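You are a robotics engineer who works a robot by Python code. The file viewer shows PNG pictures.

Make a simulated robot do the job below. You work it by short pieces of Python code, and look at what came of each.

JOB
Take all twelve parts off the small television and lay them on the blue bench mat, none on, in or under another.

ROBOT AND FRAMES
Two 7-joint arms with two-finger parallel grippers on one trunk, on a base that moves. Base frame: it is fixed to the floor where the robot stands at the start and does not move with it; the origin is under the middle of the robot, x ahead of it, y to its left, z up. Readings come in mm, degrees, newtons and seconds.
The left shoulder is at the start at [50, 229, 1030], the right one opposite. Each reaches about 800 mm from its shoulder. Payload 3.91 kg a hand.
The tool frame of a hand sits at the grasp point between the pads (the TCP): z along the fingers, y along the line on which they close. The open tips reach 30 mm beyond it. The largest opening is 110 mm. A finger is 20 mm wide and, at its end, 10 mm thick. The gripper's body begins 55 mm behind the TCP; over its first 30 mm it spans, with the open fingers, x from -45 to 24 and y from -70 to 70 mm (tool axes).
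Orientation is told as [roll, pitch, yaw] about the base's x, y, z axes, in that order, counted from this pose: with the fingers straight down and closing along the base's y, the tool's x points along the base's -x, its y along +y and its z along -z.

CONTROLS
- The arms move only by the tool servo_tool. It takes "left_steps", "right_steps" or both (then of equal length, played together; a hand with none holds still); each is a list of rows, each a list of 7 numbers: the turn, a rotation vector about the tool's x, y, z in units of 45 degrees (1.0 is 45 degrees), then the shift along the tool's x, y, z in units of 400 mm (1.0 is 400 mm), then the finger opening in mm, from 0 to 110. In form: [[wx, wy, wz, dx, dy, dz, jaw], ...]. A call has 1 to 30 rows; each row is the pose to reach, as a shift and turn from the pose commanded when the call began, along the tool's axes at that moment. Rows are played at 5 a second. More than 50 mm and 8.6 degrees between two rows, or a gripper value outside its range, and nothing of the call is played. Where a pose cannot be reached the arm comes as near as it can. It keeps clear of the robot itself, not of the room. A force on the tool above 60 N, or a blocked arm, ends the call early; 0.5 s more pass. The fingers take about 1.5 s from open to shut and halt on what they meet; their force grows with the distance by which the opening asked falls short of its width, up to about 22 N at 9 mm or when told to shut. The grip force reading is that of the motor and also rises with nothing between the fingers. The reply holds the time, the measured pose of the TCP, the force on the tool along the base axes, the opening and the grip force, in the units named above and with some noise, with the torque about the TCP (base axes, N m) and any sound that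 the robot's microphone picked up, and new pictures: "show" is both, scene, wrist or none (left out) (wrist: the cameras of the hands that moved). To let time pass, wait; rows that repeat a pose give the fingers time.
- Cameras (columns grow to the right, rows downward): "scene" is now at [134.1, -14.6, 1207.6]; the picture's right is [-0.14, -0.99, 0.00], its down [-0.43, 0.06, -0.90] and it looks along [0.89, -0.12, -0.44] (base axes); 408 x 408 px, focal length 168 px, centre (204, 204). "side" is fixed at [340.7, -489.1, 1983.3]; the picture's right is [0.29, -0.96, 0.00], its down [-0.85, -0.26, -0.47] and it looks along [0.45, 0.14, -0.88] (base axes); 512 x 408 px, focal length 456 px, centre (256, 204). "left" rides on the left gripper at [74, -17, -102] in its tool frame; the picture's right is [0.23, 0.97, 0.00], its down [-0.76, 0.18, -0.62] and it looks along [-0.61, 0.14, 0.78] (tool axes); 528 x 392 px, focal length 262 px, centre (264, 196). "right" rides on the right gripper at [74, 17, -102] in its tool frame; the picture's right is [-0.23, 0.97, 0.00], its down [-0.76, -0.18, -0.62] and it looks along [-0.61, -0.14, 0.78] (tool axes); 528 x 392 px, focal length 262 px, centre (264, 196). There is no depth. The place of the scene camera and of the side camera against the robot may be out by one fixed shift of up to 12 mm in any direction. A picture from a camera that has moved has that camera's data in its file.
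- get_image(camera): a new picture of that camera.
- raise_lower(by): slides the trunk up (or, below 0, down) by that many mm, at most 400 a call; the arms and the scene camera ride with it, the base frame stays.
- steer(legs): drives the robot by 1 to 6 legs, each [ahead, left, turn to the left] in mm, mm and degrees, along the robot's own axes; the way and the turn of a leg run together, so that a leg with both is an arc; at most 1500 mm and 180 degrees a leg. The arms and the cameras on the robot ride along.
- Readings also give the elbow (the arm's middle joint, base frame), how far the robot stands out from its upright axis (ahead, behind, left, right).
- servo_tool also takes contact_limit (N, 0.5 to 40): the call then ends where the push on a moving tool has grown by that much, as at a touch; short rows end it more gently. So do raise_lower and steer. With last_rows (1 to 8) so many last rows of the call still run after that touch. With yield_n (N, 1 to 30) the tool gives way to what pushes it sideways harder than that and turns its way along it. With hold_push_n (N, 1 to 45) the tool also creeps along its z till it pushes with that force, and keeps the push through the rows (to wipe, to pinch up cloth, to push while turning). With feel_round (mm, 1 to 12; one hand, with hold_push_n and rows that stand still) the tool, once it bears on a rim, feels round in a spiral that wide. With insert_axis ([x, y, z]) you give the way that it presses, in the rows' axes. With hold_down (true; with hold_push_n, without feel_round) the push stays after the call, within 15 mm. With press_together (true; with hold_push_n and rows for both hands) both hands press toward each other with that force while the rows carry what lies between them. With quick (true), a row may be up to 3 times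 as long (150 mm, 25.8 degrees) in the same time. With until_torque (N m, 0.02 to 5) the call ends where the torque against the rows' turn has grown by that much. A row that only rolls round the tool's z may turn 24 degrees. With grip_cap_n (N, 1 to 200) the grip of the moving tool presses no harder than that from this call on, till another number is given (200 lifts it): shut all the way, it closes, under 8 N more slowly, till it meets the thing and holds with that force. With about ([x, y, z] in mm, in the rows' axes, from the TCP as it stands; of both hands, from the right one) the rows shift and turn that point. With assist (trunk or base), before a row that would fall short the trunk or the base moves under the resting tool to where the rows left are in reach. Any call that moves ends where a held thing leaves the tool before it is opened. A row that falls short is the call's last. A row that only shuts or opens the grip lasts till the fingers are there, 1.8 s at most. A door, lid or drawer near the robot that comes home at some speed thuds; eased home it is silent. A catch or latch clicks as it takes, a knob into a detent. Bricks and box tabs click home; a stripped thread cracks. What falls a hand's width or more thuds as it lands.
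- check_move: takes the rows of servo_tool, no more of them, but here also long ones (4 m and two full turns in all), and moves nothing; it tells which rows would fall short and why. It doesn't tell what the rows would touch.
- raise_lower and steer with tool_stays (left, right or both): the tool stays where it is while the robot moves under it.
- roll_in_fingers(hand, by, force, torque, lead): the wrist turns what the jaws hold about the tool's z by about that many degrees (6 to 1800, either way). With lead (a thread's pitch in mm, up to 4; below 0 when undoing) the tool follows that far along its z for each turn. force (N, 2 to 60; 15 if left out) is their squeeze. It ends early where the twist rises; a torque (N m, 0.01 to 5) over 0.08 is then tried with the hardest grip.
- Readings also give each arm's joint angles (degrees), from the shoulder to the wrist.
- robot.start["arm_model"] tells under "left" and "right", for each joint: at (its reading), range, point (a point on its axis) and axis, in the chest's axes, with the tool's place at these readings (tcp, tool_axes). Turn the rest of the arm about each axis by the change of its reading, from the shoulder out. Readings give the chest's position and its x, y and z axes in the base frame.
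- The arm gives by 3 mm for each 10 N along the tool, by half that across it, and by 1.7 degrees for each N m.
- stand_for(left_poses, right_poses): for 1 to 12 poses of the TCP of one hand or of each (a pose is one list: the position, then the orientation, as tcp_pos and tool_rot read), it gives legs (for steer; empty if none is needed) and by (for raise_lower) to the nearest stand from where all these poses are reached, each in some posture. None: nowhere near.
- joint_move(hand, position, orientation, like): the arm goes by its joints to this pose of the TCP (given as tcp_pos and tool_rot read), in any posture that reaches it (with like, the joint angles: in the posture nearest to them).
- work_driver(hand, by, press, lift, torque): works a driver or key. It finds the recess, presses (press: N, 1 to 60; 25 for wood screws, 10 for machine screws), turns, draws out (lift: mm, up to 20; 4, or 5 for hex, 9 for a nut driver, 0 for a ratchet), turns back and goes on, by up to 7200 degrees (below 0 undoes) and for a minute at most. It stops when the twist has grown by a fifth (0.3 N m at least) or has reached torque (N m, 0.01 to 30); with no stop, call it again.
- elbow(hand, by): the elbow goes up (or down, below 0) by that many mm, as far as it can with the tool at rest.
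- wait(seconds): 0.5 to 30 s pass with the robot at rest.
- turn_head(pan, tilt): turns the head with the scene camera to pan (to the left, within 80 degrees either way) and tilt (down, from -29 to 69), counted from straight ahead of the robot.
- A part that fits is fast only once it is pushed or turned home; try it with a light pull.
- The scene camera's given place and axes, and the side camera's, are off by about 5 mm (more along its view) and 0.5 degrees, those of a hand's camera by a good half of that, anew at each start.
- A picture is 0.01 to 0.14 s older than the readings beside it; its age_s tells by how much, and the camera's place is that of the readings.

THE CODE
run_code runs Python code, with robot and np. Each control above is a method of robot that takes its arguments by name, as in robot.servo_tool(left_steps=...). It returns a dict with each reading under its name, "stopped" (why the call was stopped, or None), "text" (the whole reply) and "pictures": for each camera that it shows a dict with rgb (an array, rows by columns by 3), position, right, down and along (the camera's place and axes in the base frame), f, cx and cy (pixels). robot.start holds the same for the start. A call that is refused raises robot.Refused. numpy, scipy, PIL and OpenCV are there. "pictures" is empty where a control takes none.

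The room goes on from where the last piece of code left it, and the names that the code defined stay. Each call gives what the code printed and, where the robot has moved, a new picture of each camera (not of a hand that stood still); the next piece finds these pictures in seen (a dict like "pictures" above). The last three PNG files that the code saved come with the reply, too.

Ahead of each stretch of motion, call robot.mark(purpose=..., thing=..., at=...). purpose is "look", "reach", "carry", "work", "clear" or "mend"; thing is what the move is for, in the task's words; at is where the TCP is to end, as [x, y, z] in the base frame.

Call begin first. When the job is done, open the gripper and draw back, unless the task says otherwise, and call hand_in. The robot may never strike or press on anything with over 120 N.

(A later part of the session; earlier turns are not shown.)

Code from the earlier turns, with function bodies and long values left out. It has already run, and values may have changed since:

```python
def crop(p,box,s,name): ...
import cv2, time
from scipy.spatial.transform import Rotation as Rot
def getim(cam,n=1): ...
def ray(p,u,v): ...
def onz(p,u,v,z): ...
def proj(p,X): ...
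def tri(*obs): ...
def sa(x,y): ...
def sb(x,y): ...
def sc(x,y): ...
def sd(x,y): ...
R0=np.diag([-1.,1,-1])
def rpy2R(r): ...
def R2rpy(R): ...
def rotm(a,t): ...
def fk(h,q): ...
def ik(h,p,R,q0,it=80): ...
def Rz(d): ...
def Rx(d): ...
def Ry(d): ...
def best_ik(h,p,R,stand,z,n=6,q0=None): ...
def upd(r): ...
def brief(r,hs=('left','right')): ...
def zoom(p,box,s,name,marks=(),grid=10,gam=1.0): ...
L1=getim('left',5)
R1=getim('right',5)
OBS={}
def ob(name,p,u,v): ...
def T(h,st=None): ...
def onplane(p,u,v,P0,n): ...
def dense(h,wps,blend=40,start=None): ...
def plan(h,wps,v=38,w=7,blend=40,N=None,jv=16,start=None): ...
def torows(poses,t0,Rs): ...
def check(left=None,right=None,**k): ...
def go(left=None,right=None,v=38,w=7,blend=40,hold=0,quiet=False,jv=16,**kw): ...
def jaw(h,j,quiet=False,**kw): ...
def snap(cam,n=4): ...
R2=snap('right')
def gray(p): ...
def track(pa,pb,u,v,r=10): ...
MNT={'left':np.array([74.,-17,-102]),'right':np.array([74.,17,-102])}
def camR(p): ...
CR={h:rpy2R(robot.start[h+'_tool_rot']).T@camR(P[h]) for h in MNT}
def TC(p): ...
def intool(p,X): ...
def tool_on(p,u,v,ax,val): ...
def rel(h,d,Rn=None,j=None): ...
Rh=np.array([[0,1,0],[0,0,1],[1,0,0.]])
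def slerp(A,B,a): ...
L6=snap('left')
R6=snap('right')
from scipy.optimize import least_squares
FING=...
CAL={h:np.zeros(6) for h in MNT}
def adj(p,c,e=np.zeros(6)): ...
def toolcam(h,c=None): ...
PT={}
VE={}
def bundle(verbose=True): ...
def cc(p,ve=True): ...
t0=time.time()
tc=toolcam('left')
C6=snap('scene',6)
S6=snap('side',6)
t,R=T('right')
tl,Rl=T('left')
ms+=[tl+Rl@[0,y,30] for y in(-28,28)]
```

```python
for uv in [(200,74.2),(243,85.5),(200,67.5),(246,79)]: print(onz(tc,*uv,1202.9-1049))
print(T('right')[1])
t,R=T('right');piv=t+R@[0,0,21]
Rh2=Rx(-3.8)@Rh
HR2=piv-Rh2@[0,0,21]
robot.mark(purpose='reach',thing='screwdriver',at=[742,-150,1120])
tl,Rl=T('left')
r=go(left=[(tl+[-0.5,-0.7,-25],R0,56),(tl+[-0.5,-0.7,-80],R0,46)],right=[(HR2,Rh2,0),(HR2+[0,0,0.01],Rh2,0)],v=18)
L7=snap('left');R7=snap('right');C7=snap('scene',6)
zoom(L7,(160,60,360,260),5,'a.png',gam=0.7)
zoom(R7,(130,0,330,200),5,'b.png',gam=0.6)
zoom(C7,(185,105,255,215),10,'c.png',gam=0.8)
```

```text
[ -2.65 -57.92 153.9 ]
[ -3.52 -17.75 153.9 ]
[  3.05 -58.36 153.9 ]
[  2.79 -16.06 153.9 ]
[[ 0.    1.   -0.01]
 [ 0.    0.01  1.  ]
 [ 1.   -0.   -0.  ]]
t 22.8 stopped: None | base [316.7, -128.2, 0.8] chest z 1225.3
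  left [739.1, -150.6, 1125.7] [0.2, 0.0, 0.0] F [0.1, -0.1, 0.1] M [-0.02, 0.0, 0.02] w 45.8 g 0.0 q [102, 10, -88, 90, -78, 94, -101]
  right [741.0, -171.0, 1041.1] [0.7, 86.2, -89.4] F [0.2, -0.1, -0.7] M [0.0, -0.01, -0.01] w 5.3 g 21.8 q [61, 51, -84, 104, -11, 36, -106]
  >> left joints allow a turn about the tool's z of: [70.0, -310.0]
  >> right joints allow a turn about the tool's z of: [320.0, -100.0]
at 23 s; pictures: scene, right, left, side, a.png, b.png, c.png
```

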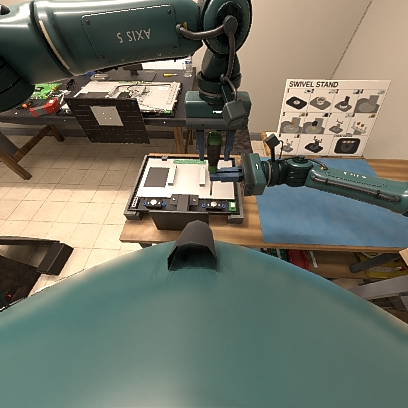

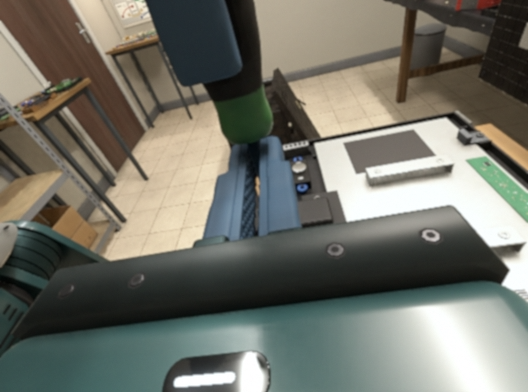

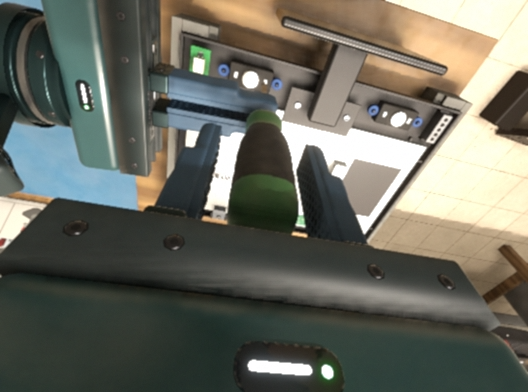

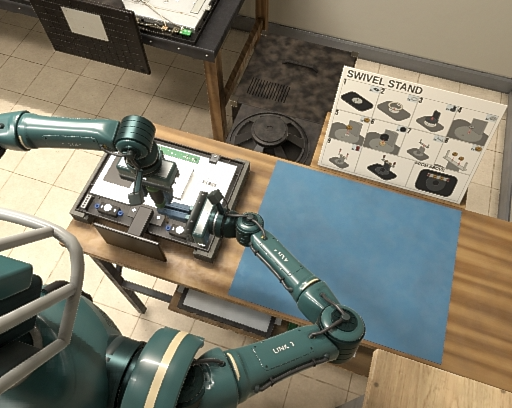

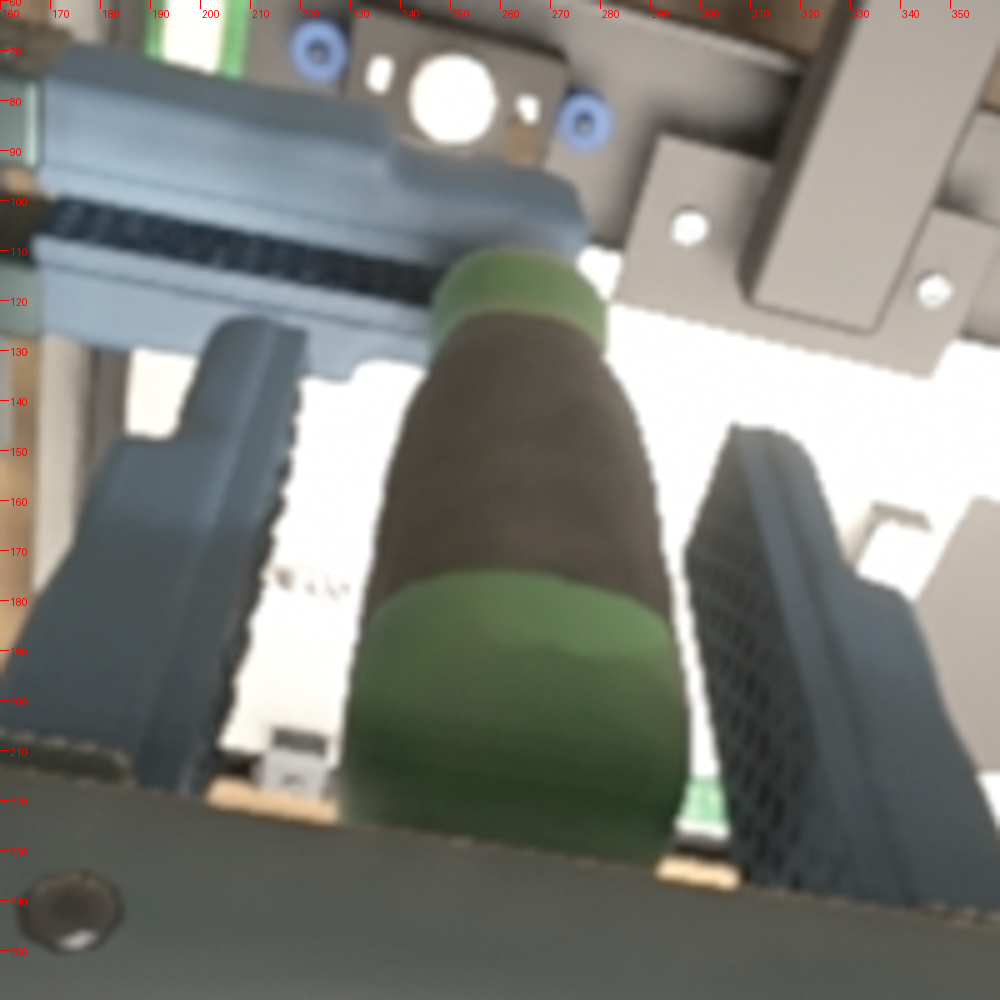

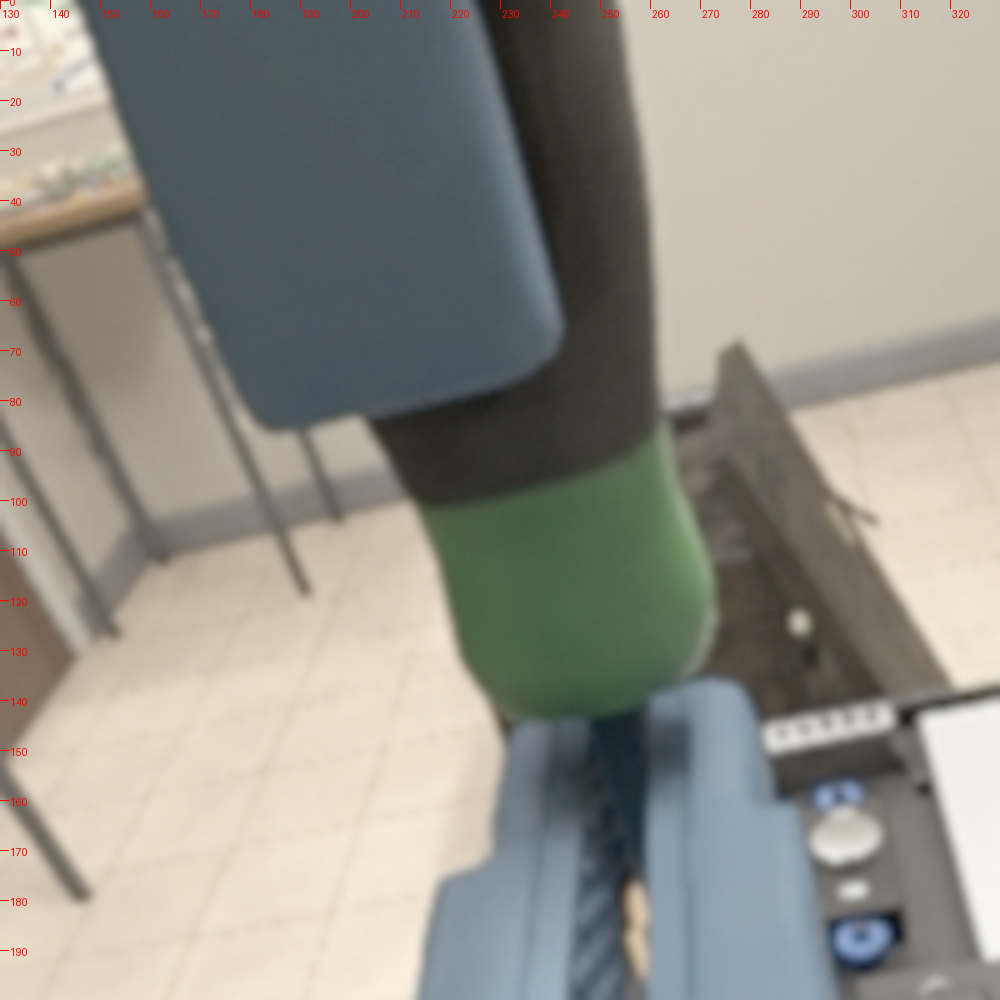

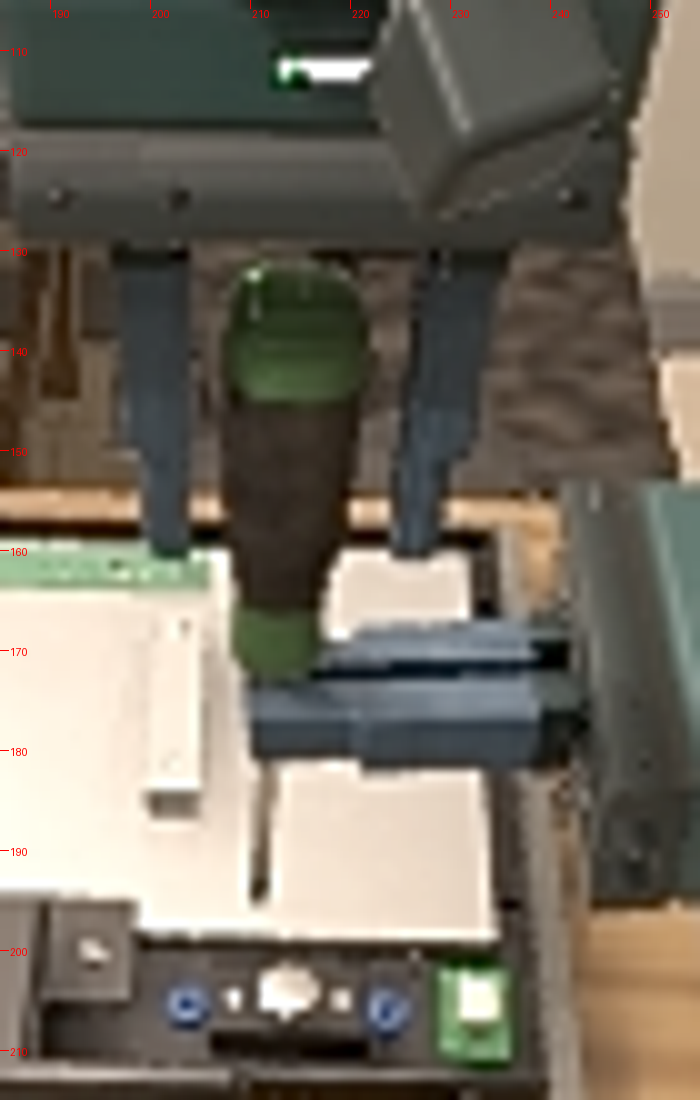

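```python
dz=TC(L7)[0][2]-(TC(R7)[0][2]+9.3-1)
print(TC(L7)[0],TC(R7)[0],dz)
for uv in [(170,107),(245,121),(172,99.5),(247,113)]: print(onz(tc,*uv,dz))
for uv,z in [((263.8,124),dz-17),((264,205),-12),((263.7,165),20)]: print(onz(tc,*uv,z))
# left finger seen by the right camera
tr=toolcam('right')
for uv in [(166,57),(242,60),(150,10),(229,10)]: print(onz(tr,*uv,21-23-8))
```

```text
[ 739.98 -150.46 1125.45] [ 741.26 -170.61 1039.72] 77.42003728088775
[ -6.77 -63.78  77.42]
[ -4.97 -11.12  77.42]
[ -1.18 -62.49  77.42]
[  1.14 -10.81  77.42]
[ 2.99  0.94 60.42]
[ -4.78   2.92 -12.  ]
[-3.22  2.37 20.  ]
[ 63.11 -14.12 -10.  ]
[ 56.77   9.28 -10.  ]
[ 75.45 -13.1  -10.  ]
[ 70.25   9.24 -10.  ]
at 23 s; pictures: none, as the robot has not moved
```

```python
r=go(left=[rel('left',[-2.0,1.8,3],R0,40)],v=3)
r=jaw('left',0); brief(r)
HAND_L=T('left');HAND_R=T('right')
L8=snap('left');R8=snap('right')
zoom(L8,(160,60,360,260),5,'a.png',gam=0.7)
zoom(R8,(130,0,330,200),5,'b.png',gam=0.6)
```

```text
t 23.8 stopped: None | base [316.7, -128.2, 0.8] chest z 1225.3
  left [743.6, -148.4, 1121.7] [-0.2, 0.1, -0.1] F [-0.6, -0.7, -0.9] M [0.04, -0.01, -0.01] w 39.6 g 0.0 q [102, 11, -89, 90, -78, 93, -101]
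  >> left joints allow a turn about the tool's z of: [70.0, -310.0]
t 24.5 stopped: None | base [316.7, -128.2, 0.8] chest z 1225.3
  left [743.6, -148.3, 1121.6] [-0.2, 0.1, -0.1] F [-0.4, -0.7, 0.1] M [0.02, -0.01, -0.01] w 29.8 g 22.1 q [102, 11, -89, 90, -78, 93, -101]
  >> left joints allow a turn about the tool's z of: [70.0, -310.0]
t 24.5 stopped: None | base [316.7, -128.2, 0.8] chest z 1225.3
  left [743.6, -148.3, 1121.6] [-0.2, 0.1, -0.1] F [-0.4, -0.7, 0.1] M [0.02, -0.01, -0.01] w 29.8 g 22.1 q [102, 11, -89, 90, -78, 93, -101]
  right [741.0, -171.0, 1041.0] [0.6, 86.3, -89.5] F [0.7, -0.3, -1.2] M [-0.01, -0.02, -0.02] w 5.3 g 21.8 q [61, 51, -84, 104, -11, 36, -106]
  >> left joints allow a turn about the tool's z of: [70.0, -310.0]
at 25 s; pictures: scene, left, side, a.png, b.png
```

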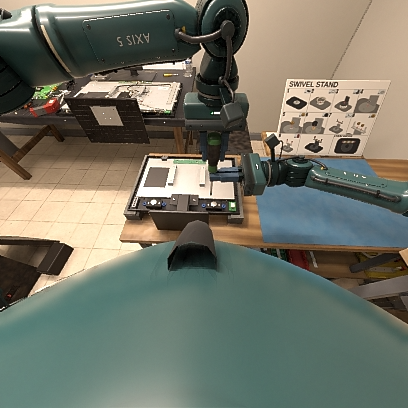

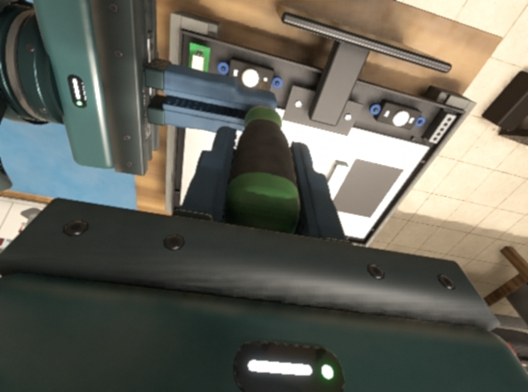

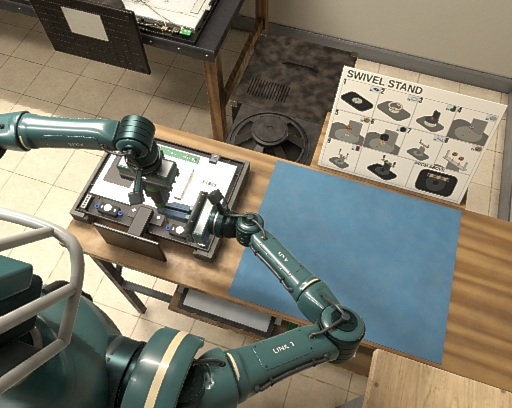

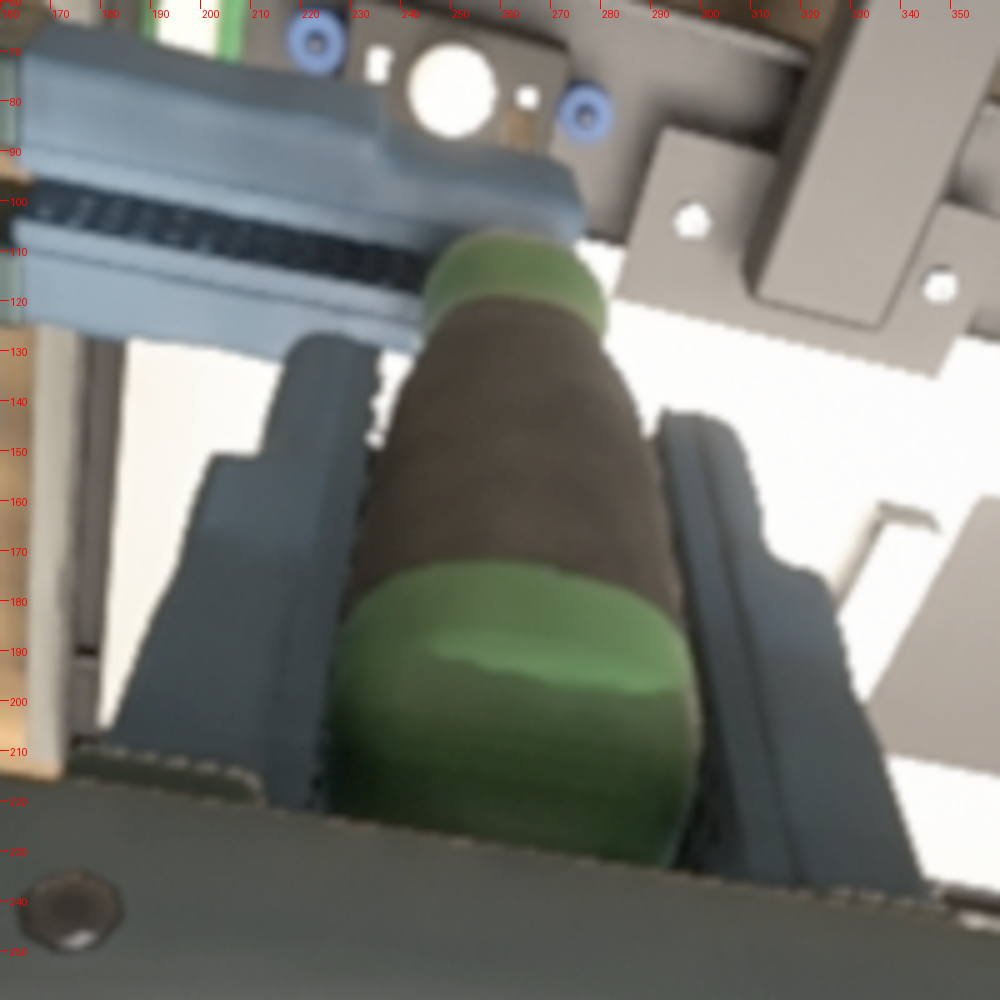

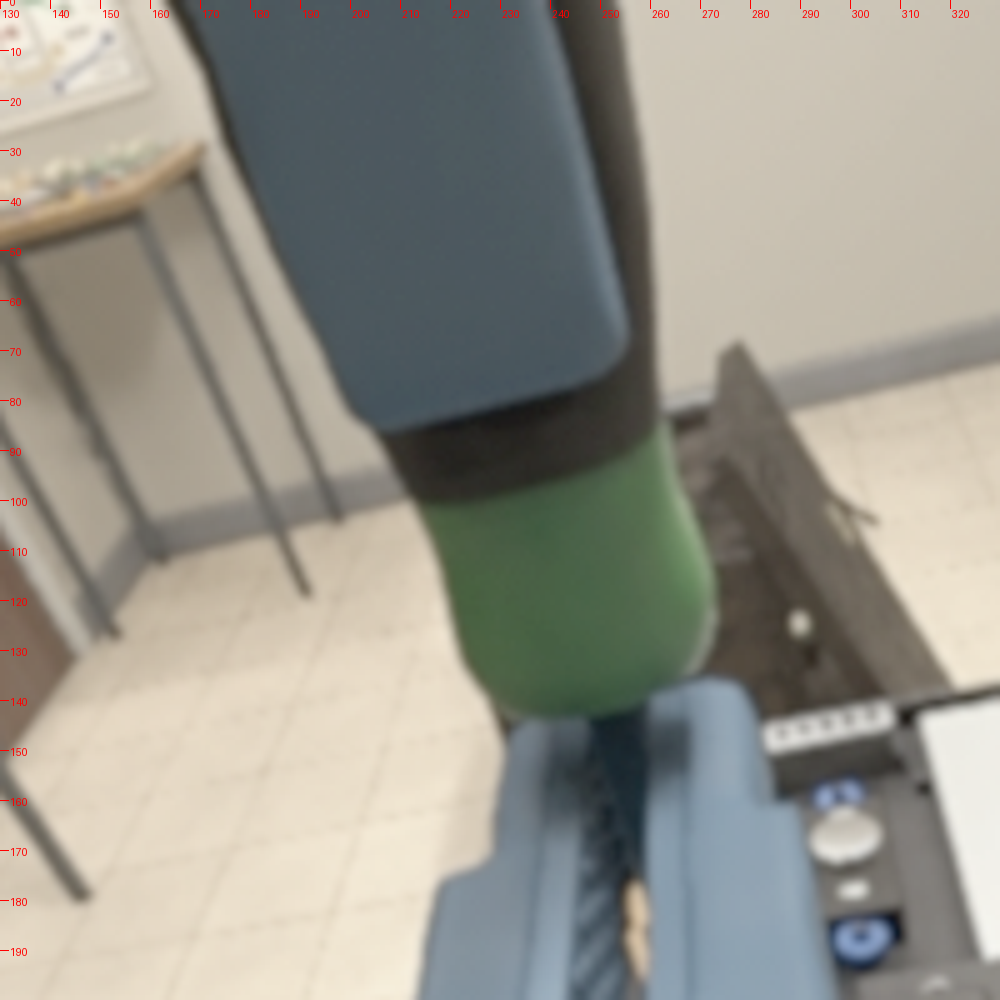

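```python
robot.mark(purpose='clear',thing='screwdriver',at=[765,-270,1020])
r=jaw('right',30,quiet=True)
Rp=Rx(-15)@Rh
r=go(right=[([742,-215,1040],Rh2,45),([775,-265,1015],Rp,70)],v=30)
robot.mark(purpose='reach',thing='stand screw (right)',at=[778,-92,1050])
r=go(left=[([775,-97,1100],R0,0),([778.5,-91.7,1068],R0,0)],v=25,blend=25)
L9=snap('left',5);R9=snap('right',5)
t,R=TC(L9);ms=[t+R@[0,0,163],PT['scrR'],PT['scrL']]
zoom(cc(L9),(210,30,330,140),9,'a.png',marks=ms,gam=1)
zoom(cc(R9),(180,60,360,220),6,'b.png',marks=ms,gam=0.8)
```

```text
t 27.4 stopped: None | base [316.7, -128.2, 0.8] chest z 1224.4
  right [776.5, -264.9, 1015.5] [-0.8, 74.9, -91.0] F [-0.9, 0.2, -0.7] M [0.0, 0.02, 0.02] w 69.7 g 0.0 q [68, 58, -90, 94, -18, 49, -100]
  >> right joints allow a turn about the tool's z of: [300.0, -90.0]
t 29.1 stopped: None | base [316.7, -128.2, 0.8] chest z 1224.4
  left [776.6, -91.9, 1068.6] [-0.2, 0.1, -0.1] F [0.2, -0.5, 0.6] M [-0.01, 0.01, 0.05] w 29.4 g 22.0 q [96, 19, -92, 91, -84, 90, -109]
  >> left joints allow a turn about the tool's z of: [60.0, -300.0]
at 29 s; pictures: scene, right, left, side, a.png, b.png
```

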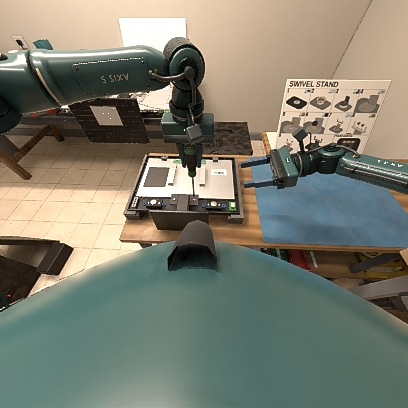

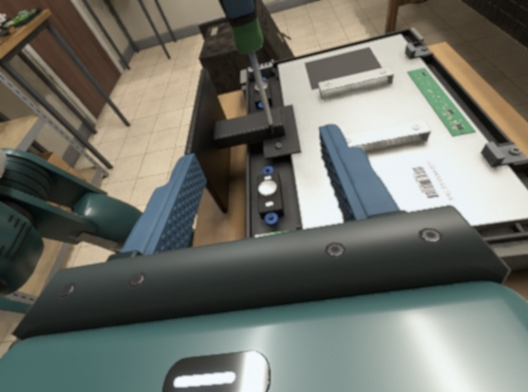

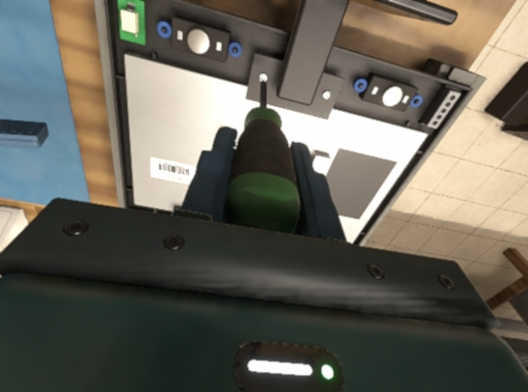

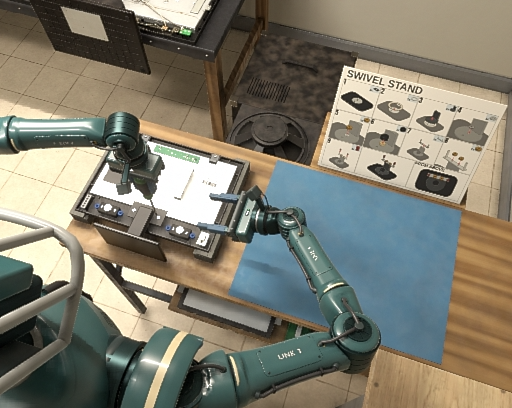

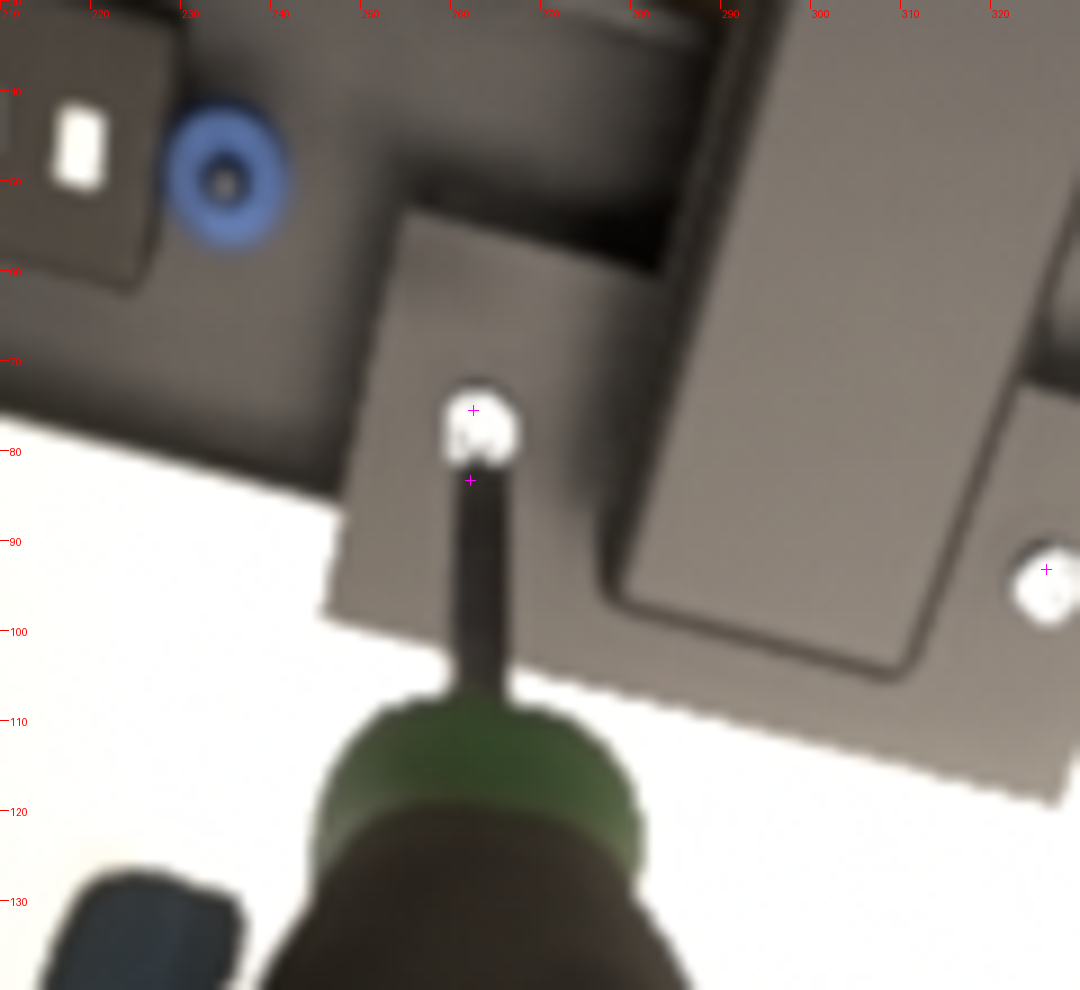

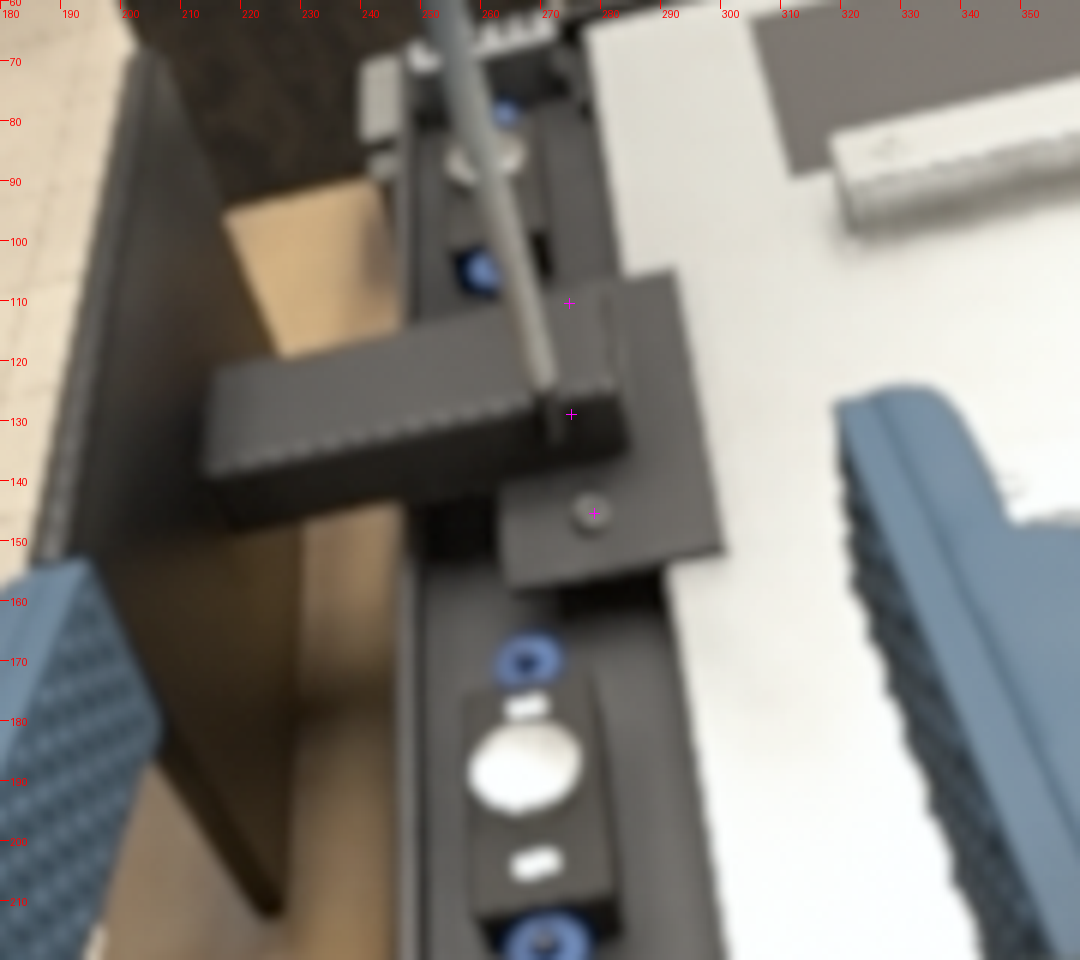

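```python
def stretch(p,box,s,name,lo=None,hi=None,marks=()):
    a=p['rgb'].astype(float);sub=a[box[1]:box[3],box[0]:box[2]]
    lo=np.percentile(sub,1) if lo is None else lo;hi=np.percentile(sub,99) if hi is None else hi
    q=dict(p);q['rgb']=(np.clip((a-lo)/(hi-lo),0,1)*255).astype(np.uint8);return zoom(q,box,s,name,marks=marks,grid=5 if s>=12 else 10)
stretch(R9,(250,105,305,165),16,'a.png',10,130)
zoom(L9,(100,0,300,110),6,'b.png')
zoom(L9,(300,50,500,230),6,'c.png')
```

```text
at 29 s; pictures: a.png, b.png, c.png
```

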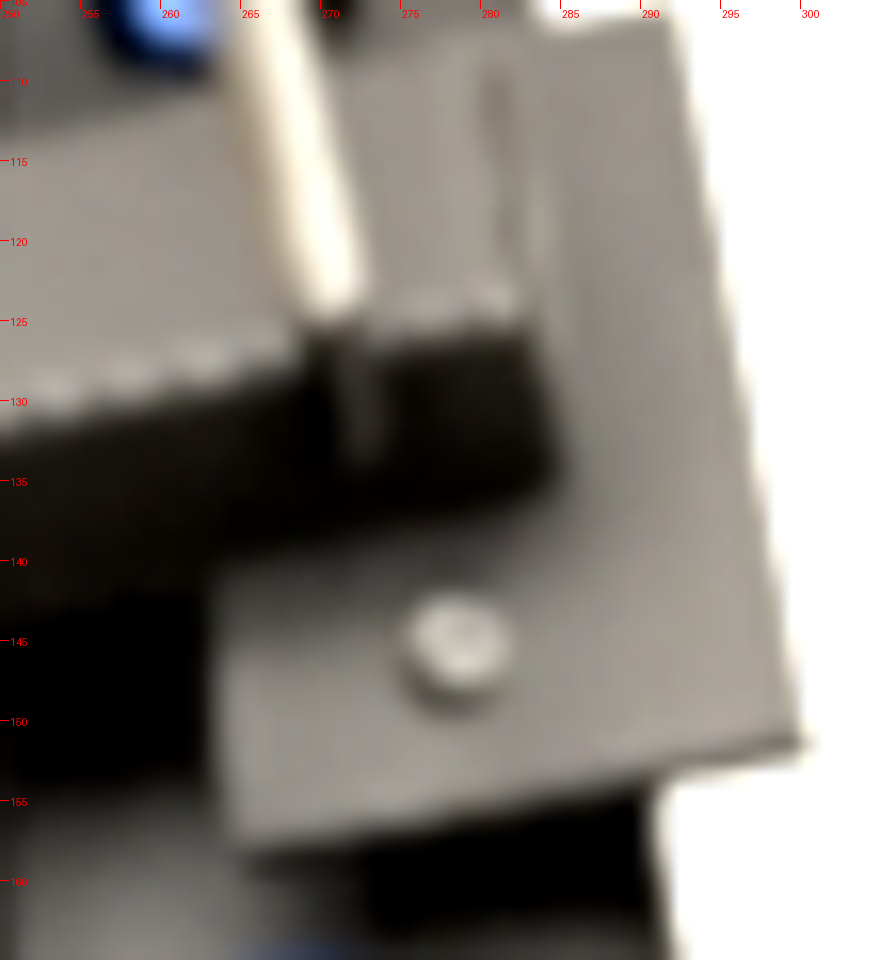

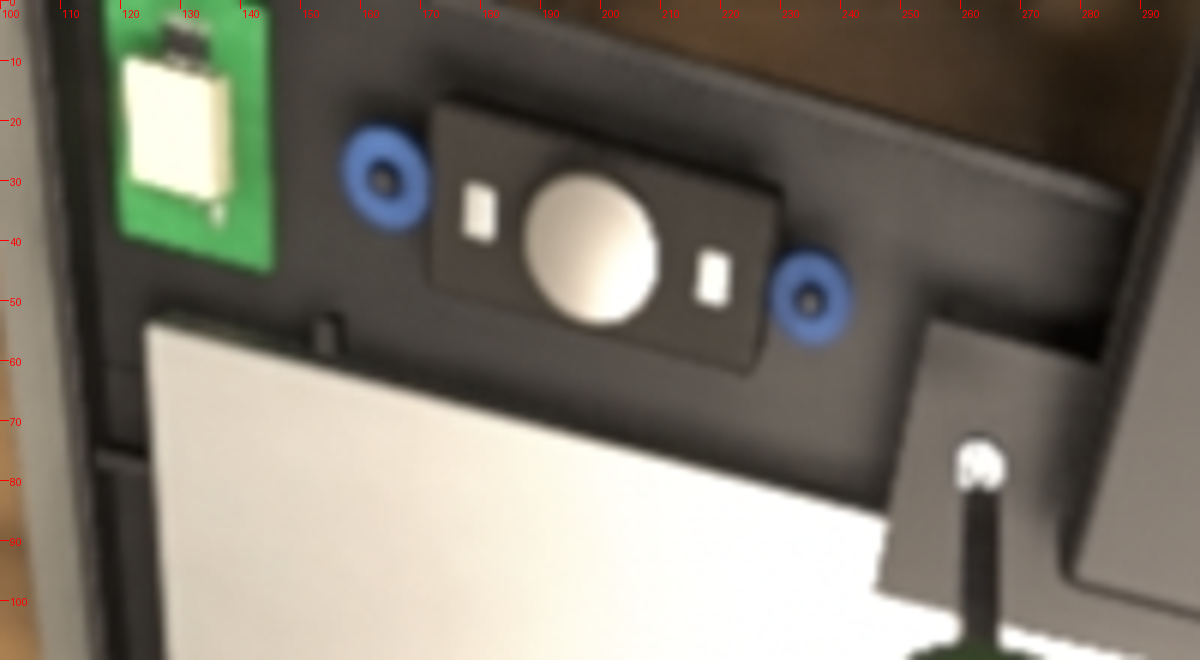

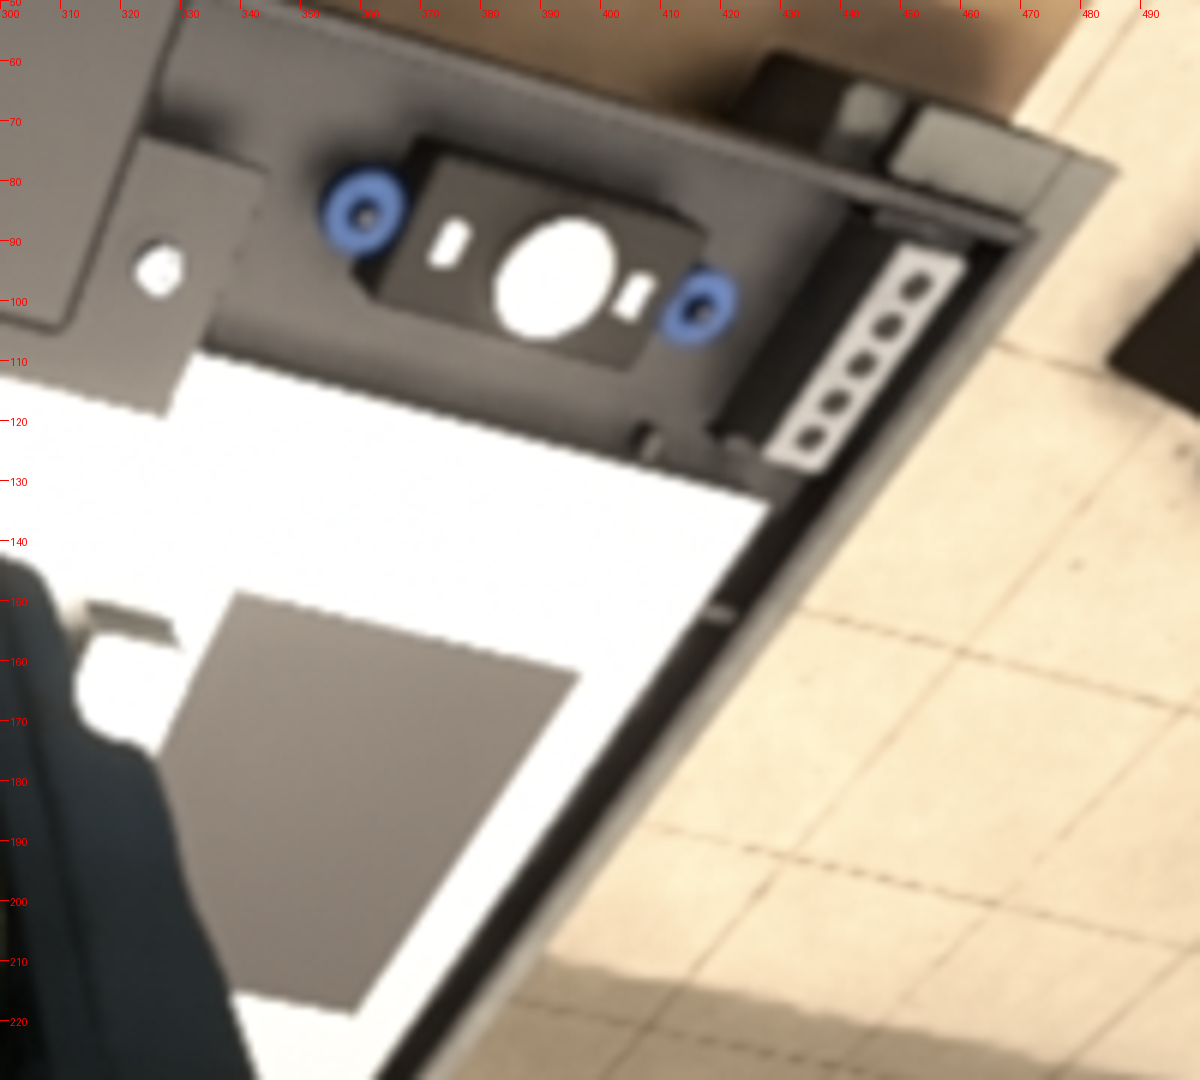

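```python
for n,uv in dict(ir3=(145.6,45.3),ir4=(120,38.7),gRo=(164.2,29.4),gRi=(235.1,49.6),magR=(198.6,41.3),tabRo=(179.9,35.2),tabRi=(218.8,46.2),pNR=(124.2,53.8),scrR=(263.3,77.6),plNR=(255,53),plFR=(245.6,98.3),plFL=(327.6,119.6),scrL=(326.4,95),gLi=(360.6,85),gLo=(416.3,101.1),magL=(392.5,96.3),tabLi=(375,90.4),tabLo=(405.6,99.2),pNL=(428.5,134),greyNR=(339.4,148.2),greyNL=(397,162.2),greyFL=(359,219.3),k1=(452.8,97.6),k3=(443.4,110.8),k5=(435.1,122.9)).items(): ob(n,L9,*uv)
for n,uv in dict(scrR=(278.4,145.1),plFR=(300.3,151.2),plNR=(264.3,158),plFL=(292.3,104.7),gRi=(268.1,170.2),tabRi=(267.8,177.6),magR=(267.5,187.5),tabRo=(269.4,203.8),gRo=(271,217.3),pNL=(277.5,64.8),greyNL=(305,63),greyNR=(311.5,89.5)).items(): ob(n,R9,*uv)
from scipy.sparse import lil_matrix
t0=time.time();bundle();print(time.time()-t0)
for n in PT: print(n,PT[n])
tip,e=tri((cc(L9),263.2,80.8),(cc(R9),272.5,134))
print('tip',tip,e,'screw',tri((cc(L9),263.3,77.6),(cc(R9),278.4,145.1)))
def TCc(p):
    t,R=TC(p);e=VE.get(id(p),np.zeros(6));Re=Rot.from_rotvec(np.radians(e[3:])).as_matrix()
    return p['position']+e[:3]+Re@(t-p['position']),Re@R
t,R=TCc(L9);print('tip in tool',R.T@(tip-t),t,R2rpy(R))
```

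```text
cal {'left': array([ 1.33,  3.16, -0.3 , -0.21,  0.05,  0.17]), 'right': array([ 3.  ,  1.73, -1.03,  0.3 ,  0.16,  0.07])} finger [9.31 1.21] rms 0.4549970354619766
left [-0.97 -0.13  0.27  0.01  0.01 -0.03]
right [ 0.04  0.11 -0.47 -0.06  0.05  0.03]
left [ 0.65 -0.04  0.09 -0.02 -0.07  0.  ]
left [-0.39 -0.02 -0.13  0.02  0.05 -0.01]
right [ 0.44 -0.19  0.35  0.05 -0.03 -0.1 ]
right [ 0.12  0.08 -0.21 -0.04 -0.01  0.  ]
right [-0.06  0.18  0.07  0.02  0.    0.01]
9.850169658660889
ir1 [ 740.28 -235.39  872.14]
ir2 [ 741.   -210.83  872.42]
ir3 [ 777.54 -211.69  873.41]
ir4 [ 776.95 -236.07  873.43]
gRo [ 759.39 -193.48  873.33]
gRi [ 761.24 -123.43  872.69]
magR [ 760.41 -158.44  882.42]
scrR [779.34 -90.14 879.51]
pNR [ 790.9  -234.51  870.66]
plFR [ 806.24 -104.46  874.34]
plNR [ 759.31 -103.34  874.61]
neckFR [789.15 -72.16 896.44]
tabRo [ 760.15 -177.45  876.99]
tabRi [ 761.04 -139.53  876.99]
greenNL [975.96   9.09 874.  ]
greyFR [944.8   21.06 878.73]
scrL [781.08 -18.93 880.67]
plFL [808.46  -5.91 874.96]
gLi [764.6   15.79 873.1 ]
gLo [766.68  85.56 872.64]
magL [765.43  49.84 885.07]
tabLi [765.23  31.39 878.33]
tabLo [766.43  69.46 877.74]
pNL [798.8  123.01 873.41]
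greyNR [842.15  24.21 872.53]
greyNL [844.8  106.8  872.37]
k1 [752.51 116.4  881.72]
k3 [767.73 116.23 881.06]
k5 [782.48 115.46 881.8 ]
greenNR [ 974.69 -128.5   872.92]
greyFL [952.61 104.14 872.04]
pFR [1004.25 -238.27  868.73]
tip [776.36 -90.82 900.25] [0.7, 0.7] screw (array([779.41, -90.04, 879.24]), [0.1, 0.1])
tip in tool [  1.72   0.86 168.82] [ 778.38  -91.03 1069.07] [-0.22  0.1  -0.17]
at 29 s; pictures: none, as the robot has not moved
```

```python
TIP=np.array([1.7,0.9,168.8])
t,R=T('left')
r=go(left=[(t+[3.0,0.7,-15],R0,0)],v=8)
L10=snap('left',5);R10=snap('right',5)
zoom(L10,(235,55,295,115),16,'a.png',grid=5)
stretch(R10,(250,105,305,165),16,'b.png',10,130)
print(TC(L10)[0]-TC(L9)[0])
```

```text
t 30.3 stopped: None | base [316.7, -128.2, 0.8] chest z 1224.4
  left [779.5, -91.9, 1053.1] [0.5, 0.2, -0.2] F [-0.8, -0.6, 0.5] M [0.02, 0.01, -0.01] w 29.4 g 21.5 q [95, 19, -93, 90, -85, 89, -110]
  >> left joints allow a turn about the tool's z of: [60.0, -280.0]
[  2.33   0.58 -16.54]
at 30 s; pictures: scene, left, side, a.png, b.png
```

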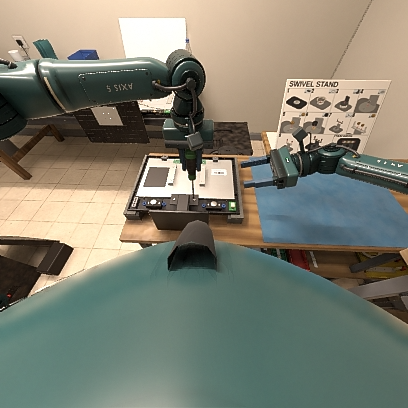

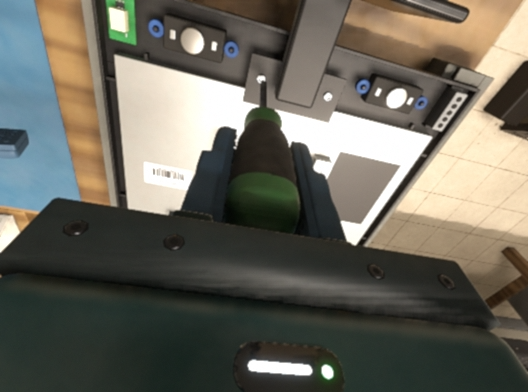

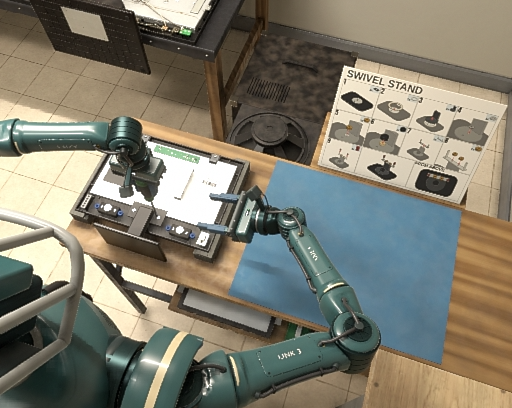

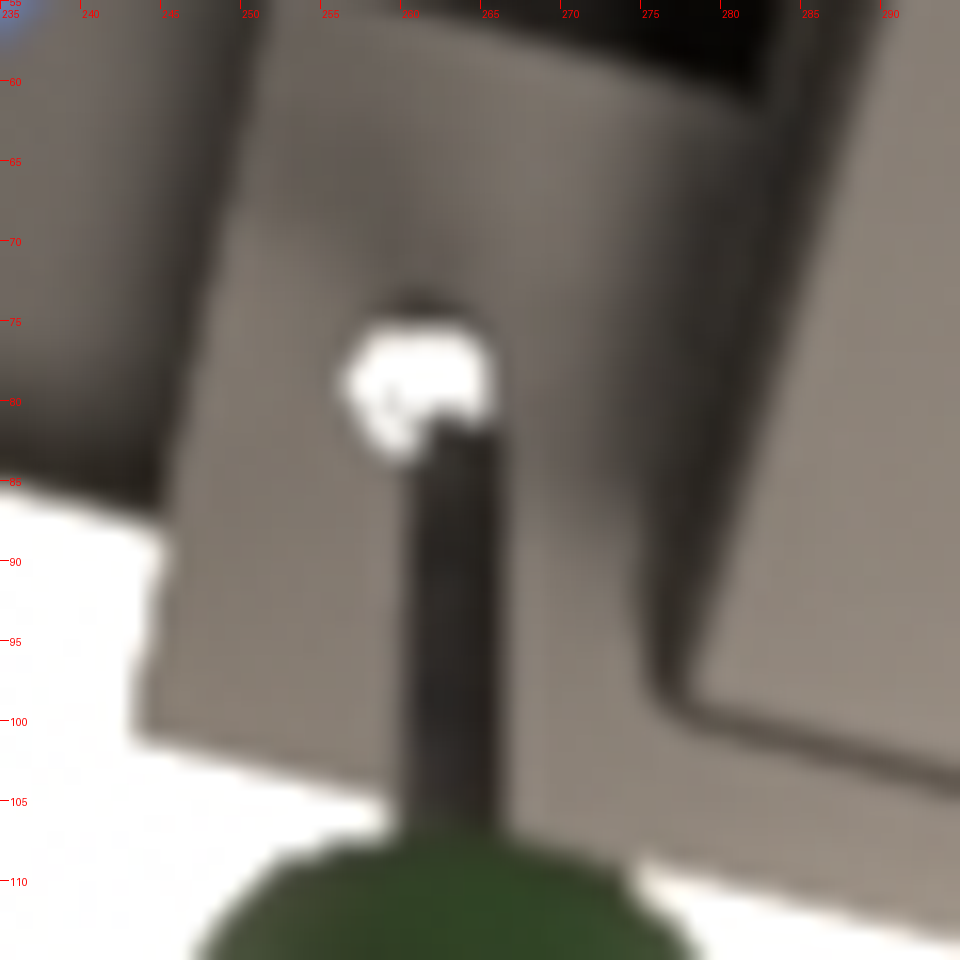

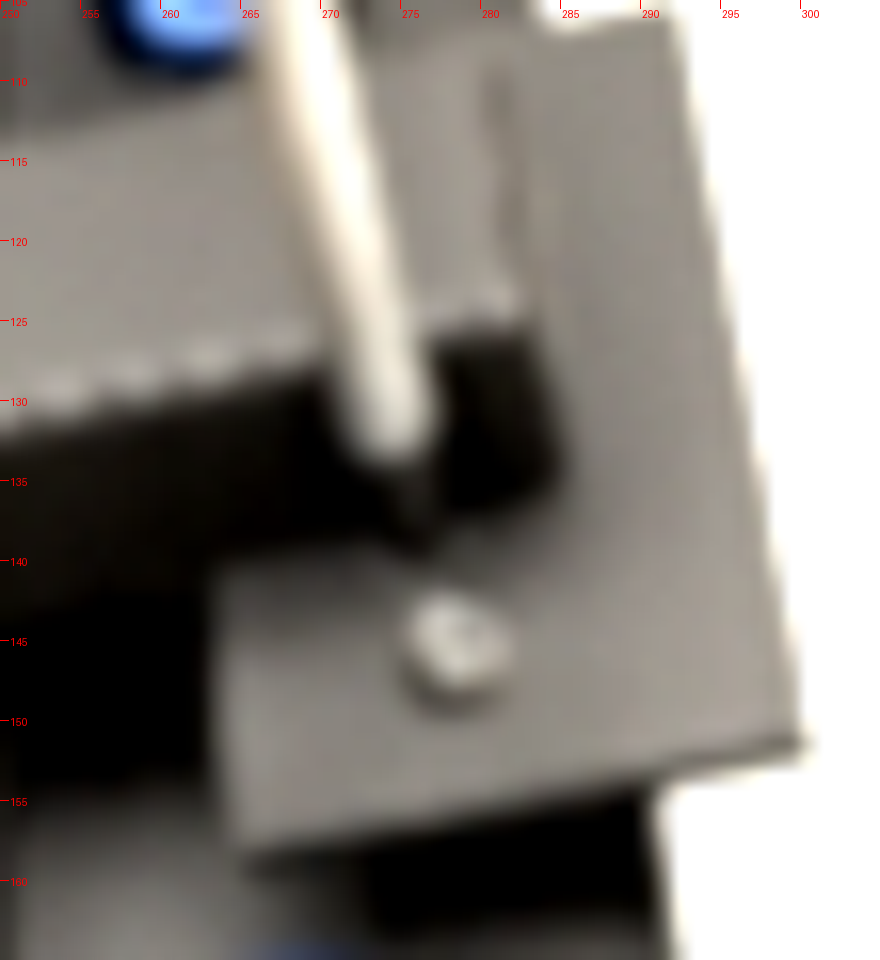

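```python
a,e=tri((cc(L10),263.2,80.8),(cc(R10),276.3,141.8));b,e2=tri((cc(L10),261.2,79.5),(cc(R10),278.4,145.1))
print(a,e,b,e2,b-a)
```

```text
[778.3  -88.94 885.03] [1.6, 1.6] [779.45 -90.64 879.98] [1.0, 1.0] [ 1.15 -1.7  -5.05]
at 30 s; pictures: none, as the robot has not moved
```

```python
def shift(h,d,j=None,**kw):
    t,R=T(h);return go(**{h:[(t+np.array(d,float),R,j)]},**kw)
r=shift('left',[1.0,-1.8,0],v=3)
L11=snap('left',3);zoom(L11,(235,55,295,115),12,'a.png',grid=5)
robot.mark(purpose='work',thing='stand screw (right)',at=[780,-93,1050])
r=upd(robot.work_driver(hand='left',by=-1440,press=10,lift=4));brief(r)
L12=snap('left',4);R12=snap('right',5)
zoom(L12,(215,40,315,140),9,'b.png',grid=10)
stretch(R12,(250,105,305,165),16,'c.png',10,130)
```

```text
t 31.1 stopped: None | base [316.7, -128.2, 0.8] chest z 1224.4
  left [781.1, -93.9, 1053.2] [0.5, 0.2, -0.2] F [0.4, 0.8, 0.1] M [0.01, 0.01, 0.05] w 29.4 g 21.9 q [95, 18, -93, 90, -85, 89, -110]
  >> left joints allow a turn about the tool's z of: [60.0, -280.0]
t 88.3 stopped: None | base [316.7, -128.2, 0.8] chest z 1222.7
  left [776.9, -92.4, 1051.6] [-0.5, -0.2, -123.1] F [-0.2, -0.2, -0.9] M [0.0, 0.01, -0.03] w 29.4 g 21.7 q [87, 19, -82, 90, -93, 97, 128]
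  right [776.4, -265.0, 1015.5] [-0.8, 74.9, -91.0] F [-0.1, -0.2, 0.1] M [-0.02, 0.0, 0.01] w 69.7 g 0.0 q [69, 58, -90, 94, -18, 49, -100]
  >> turned: -889.0
at 88 s; pictures: scene, left, side, a.png, b.png, c.png
```

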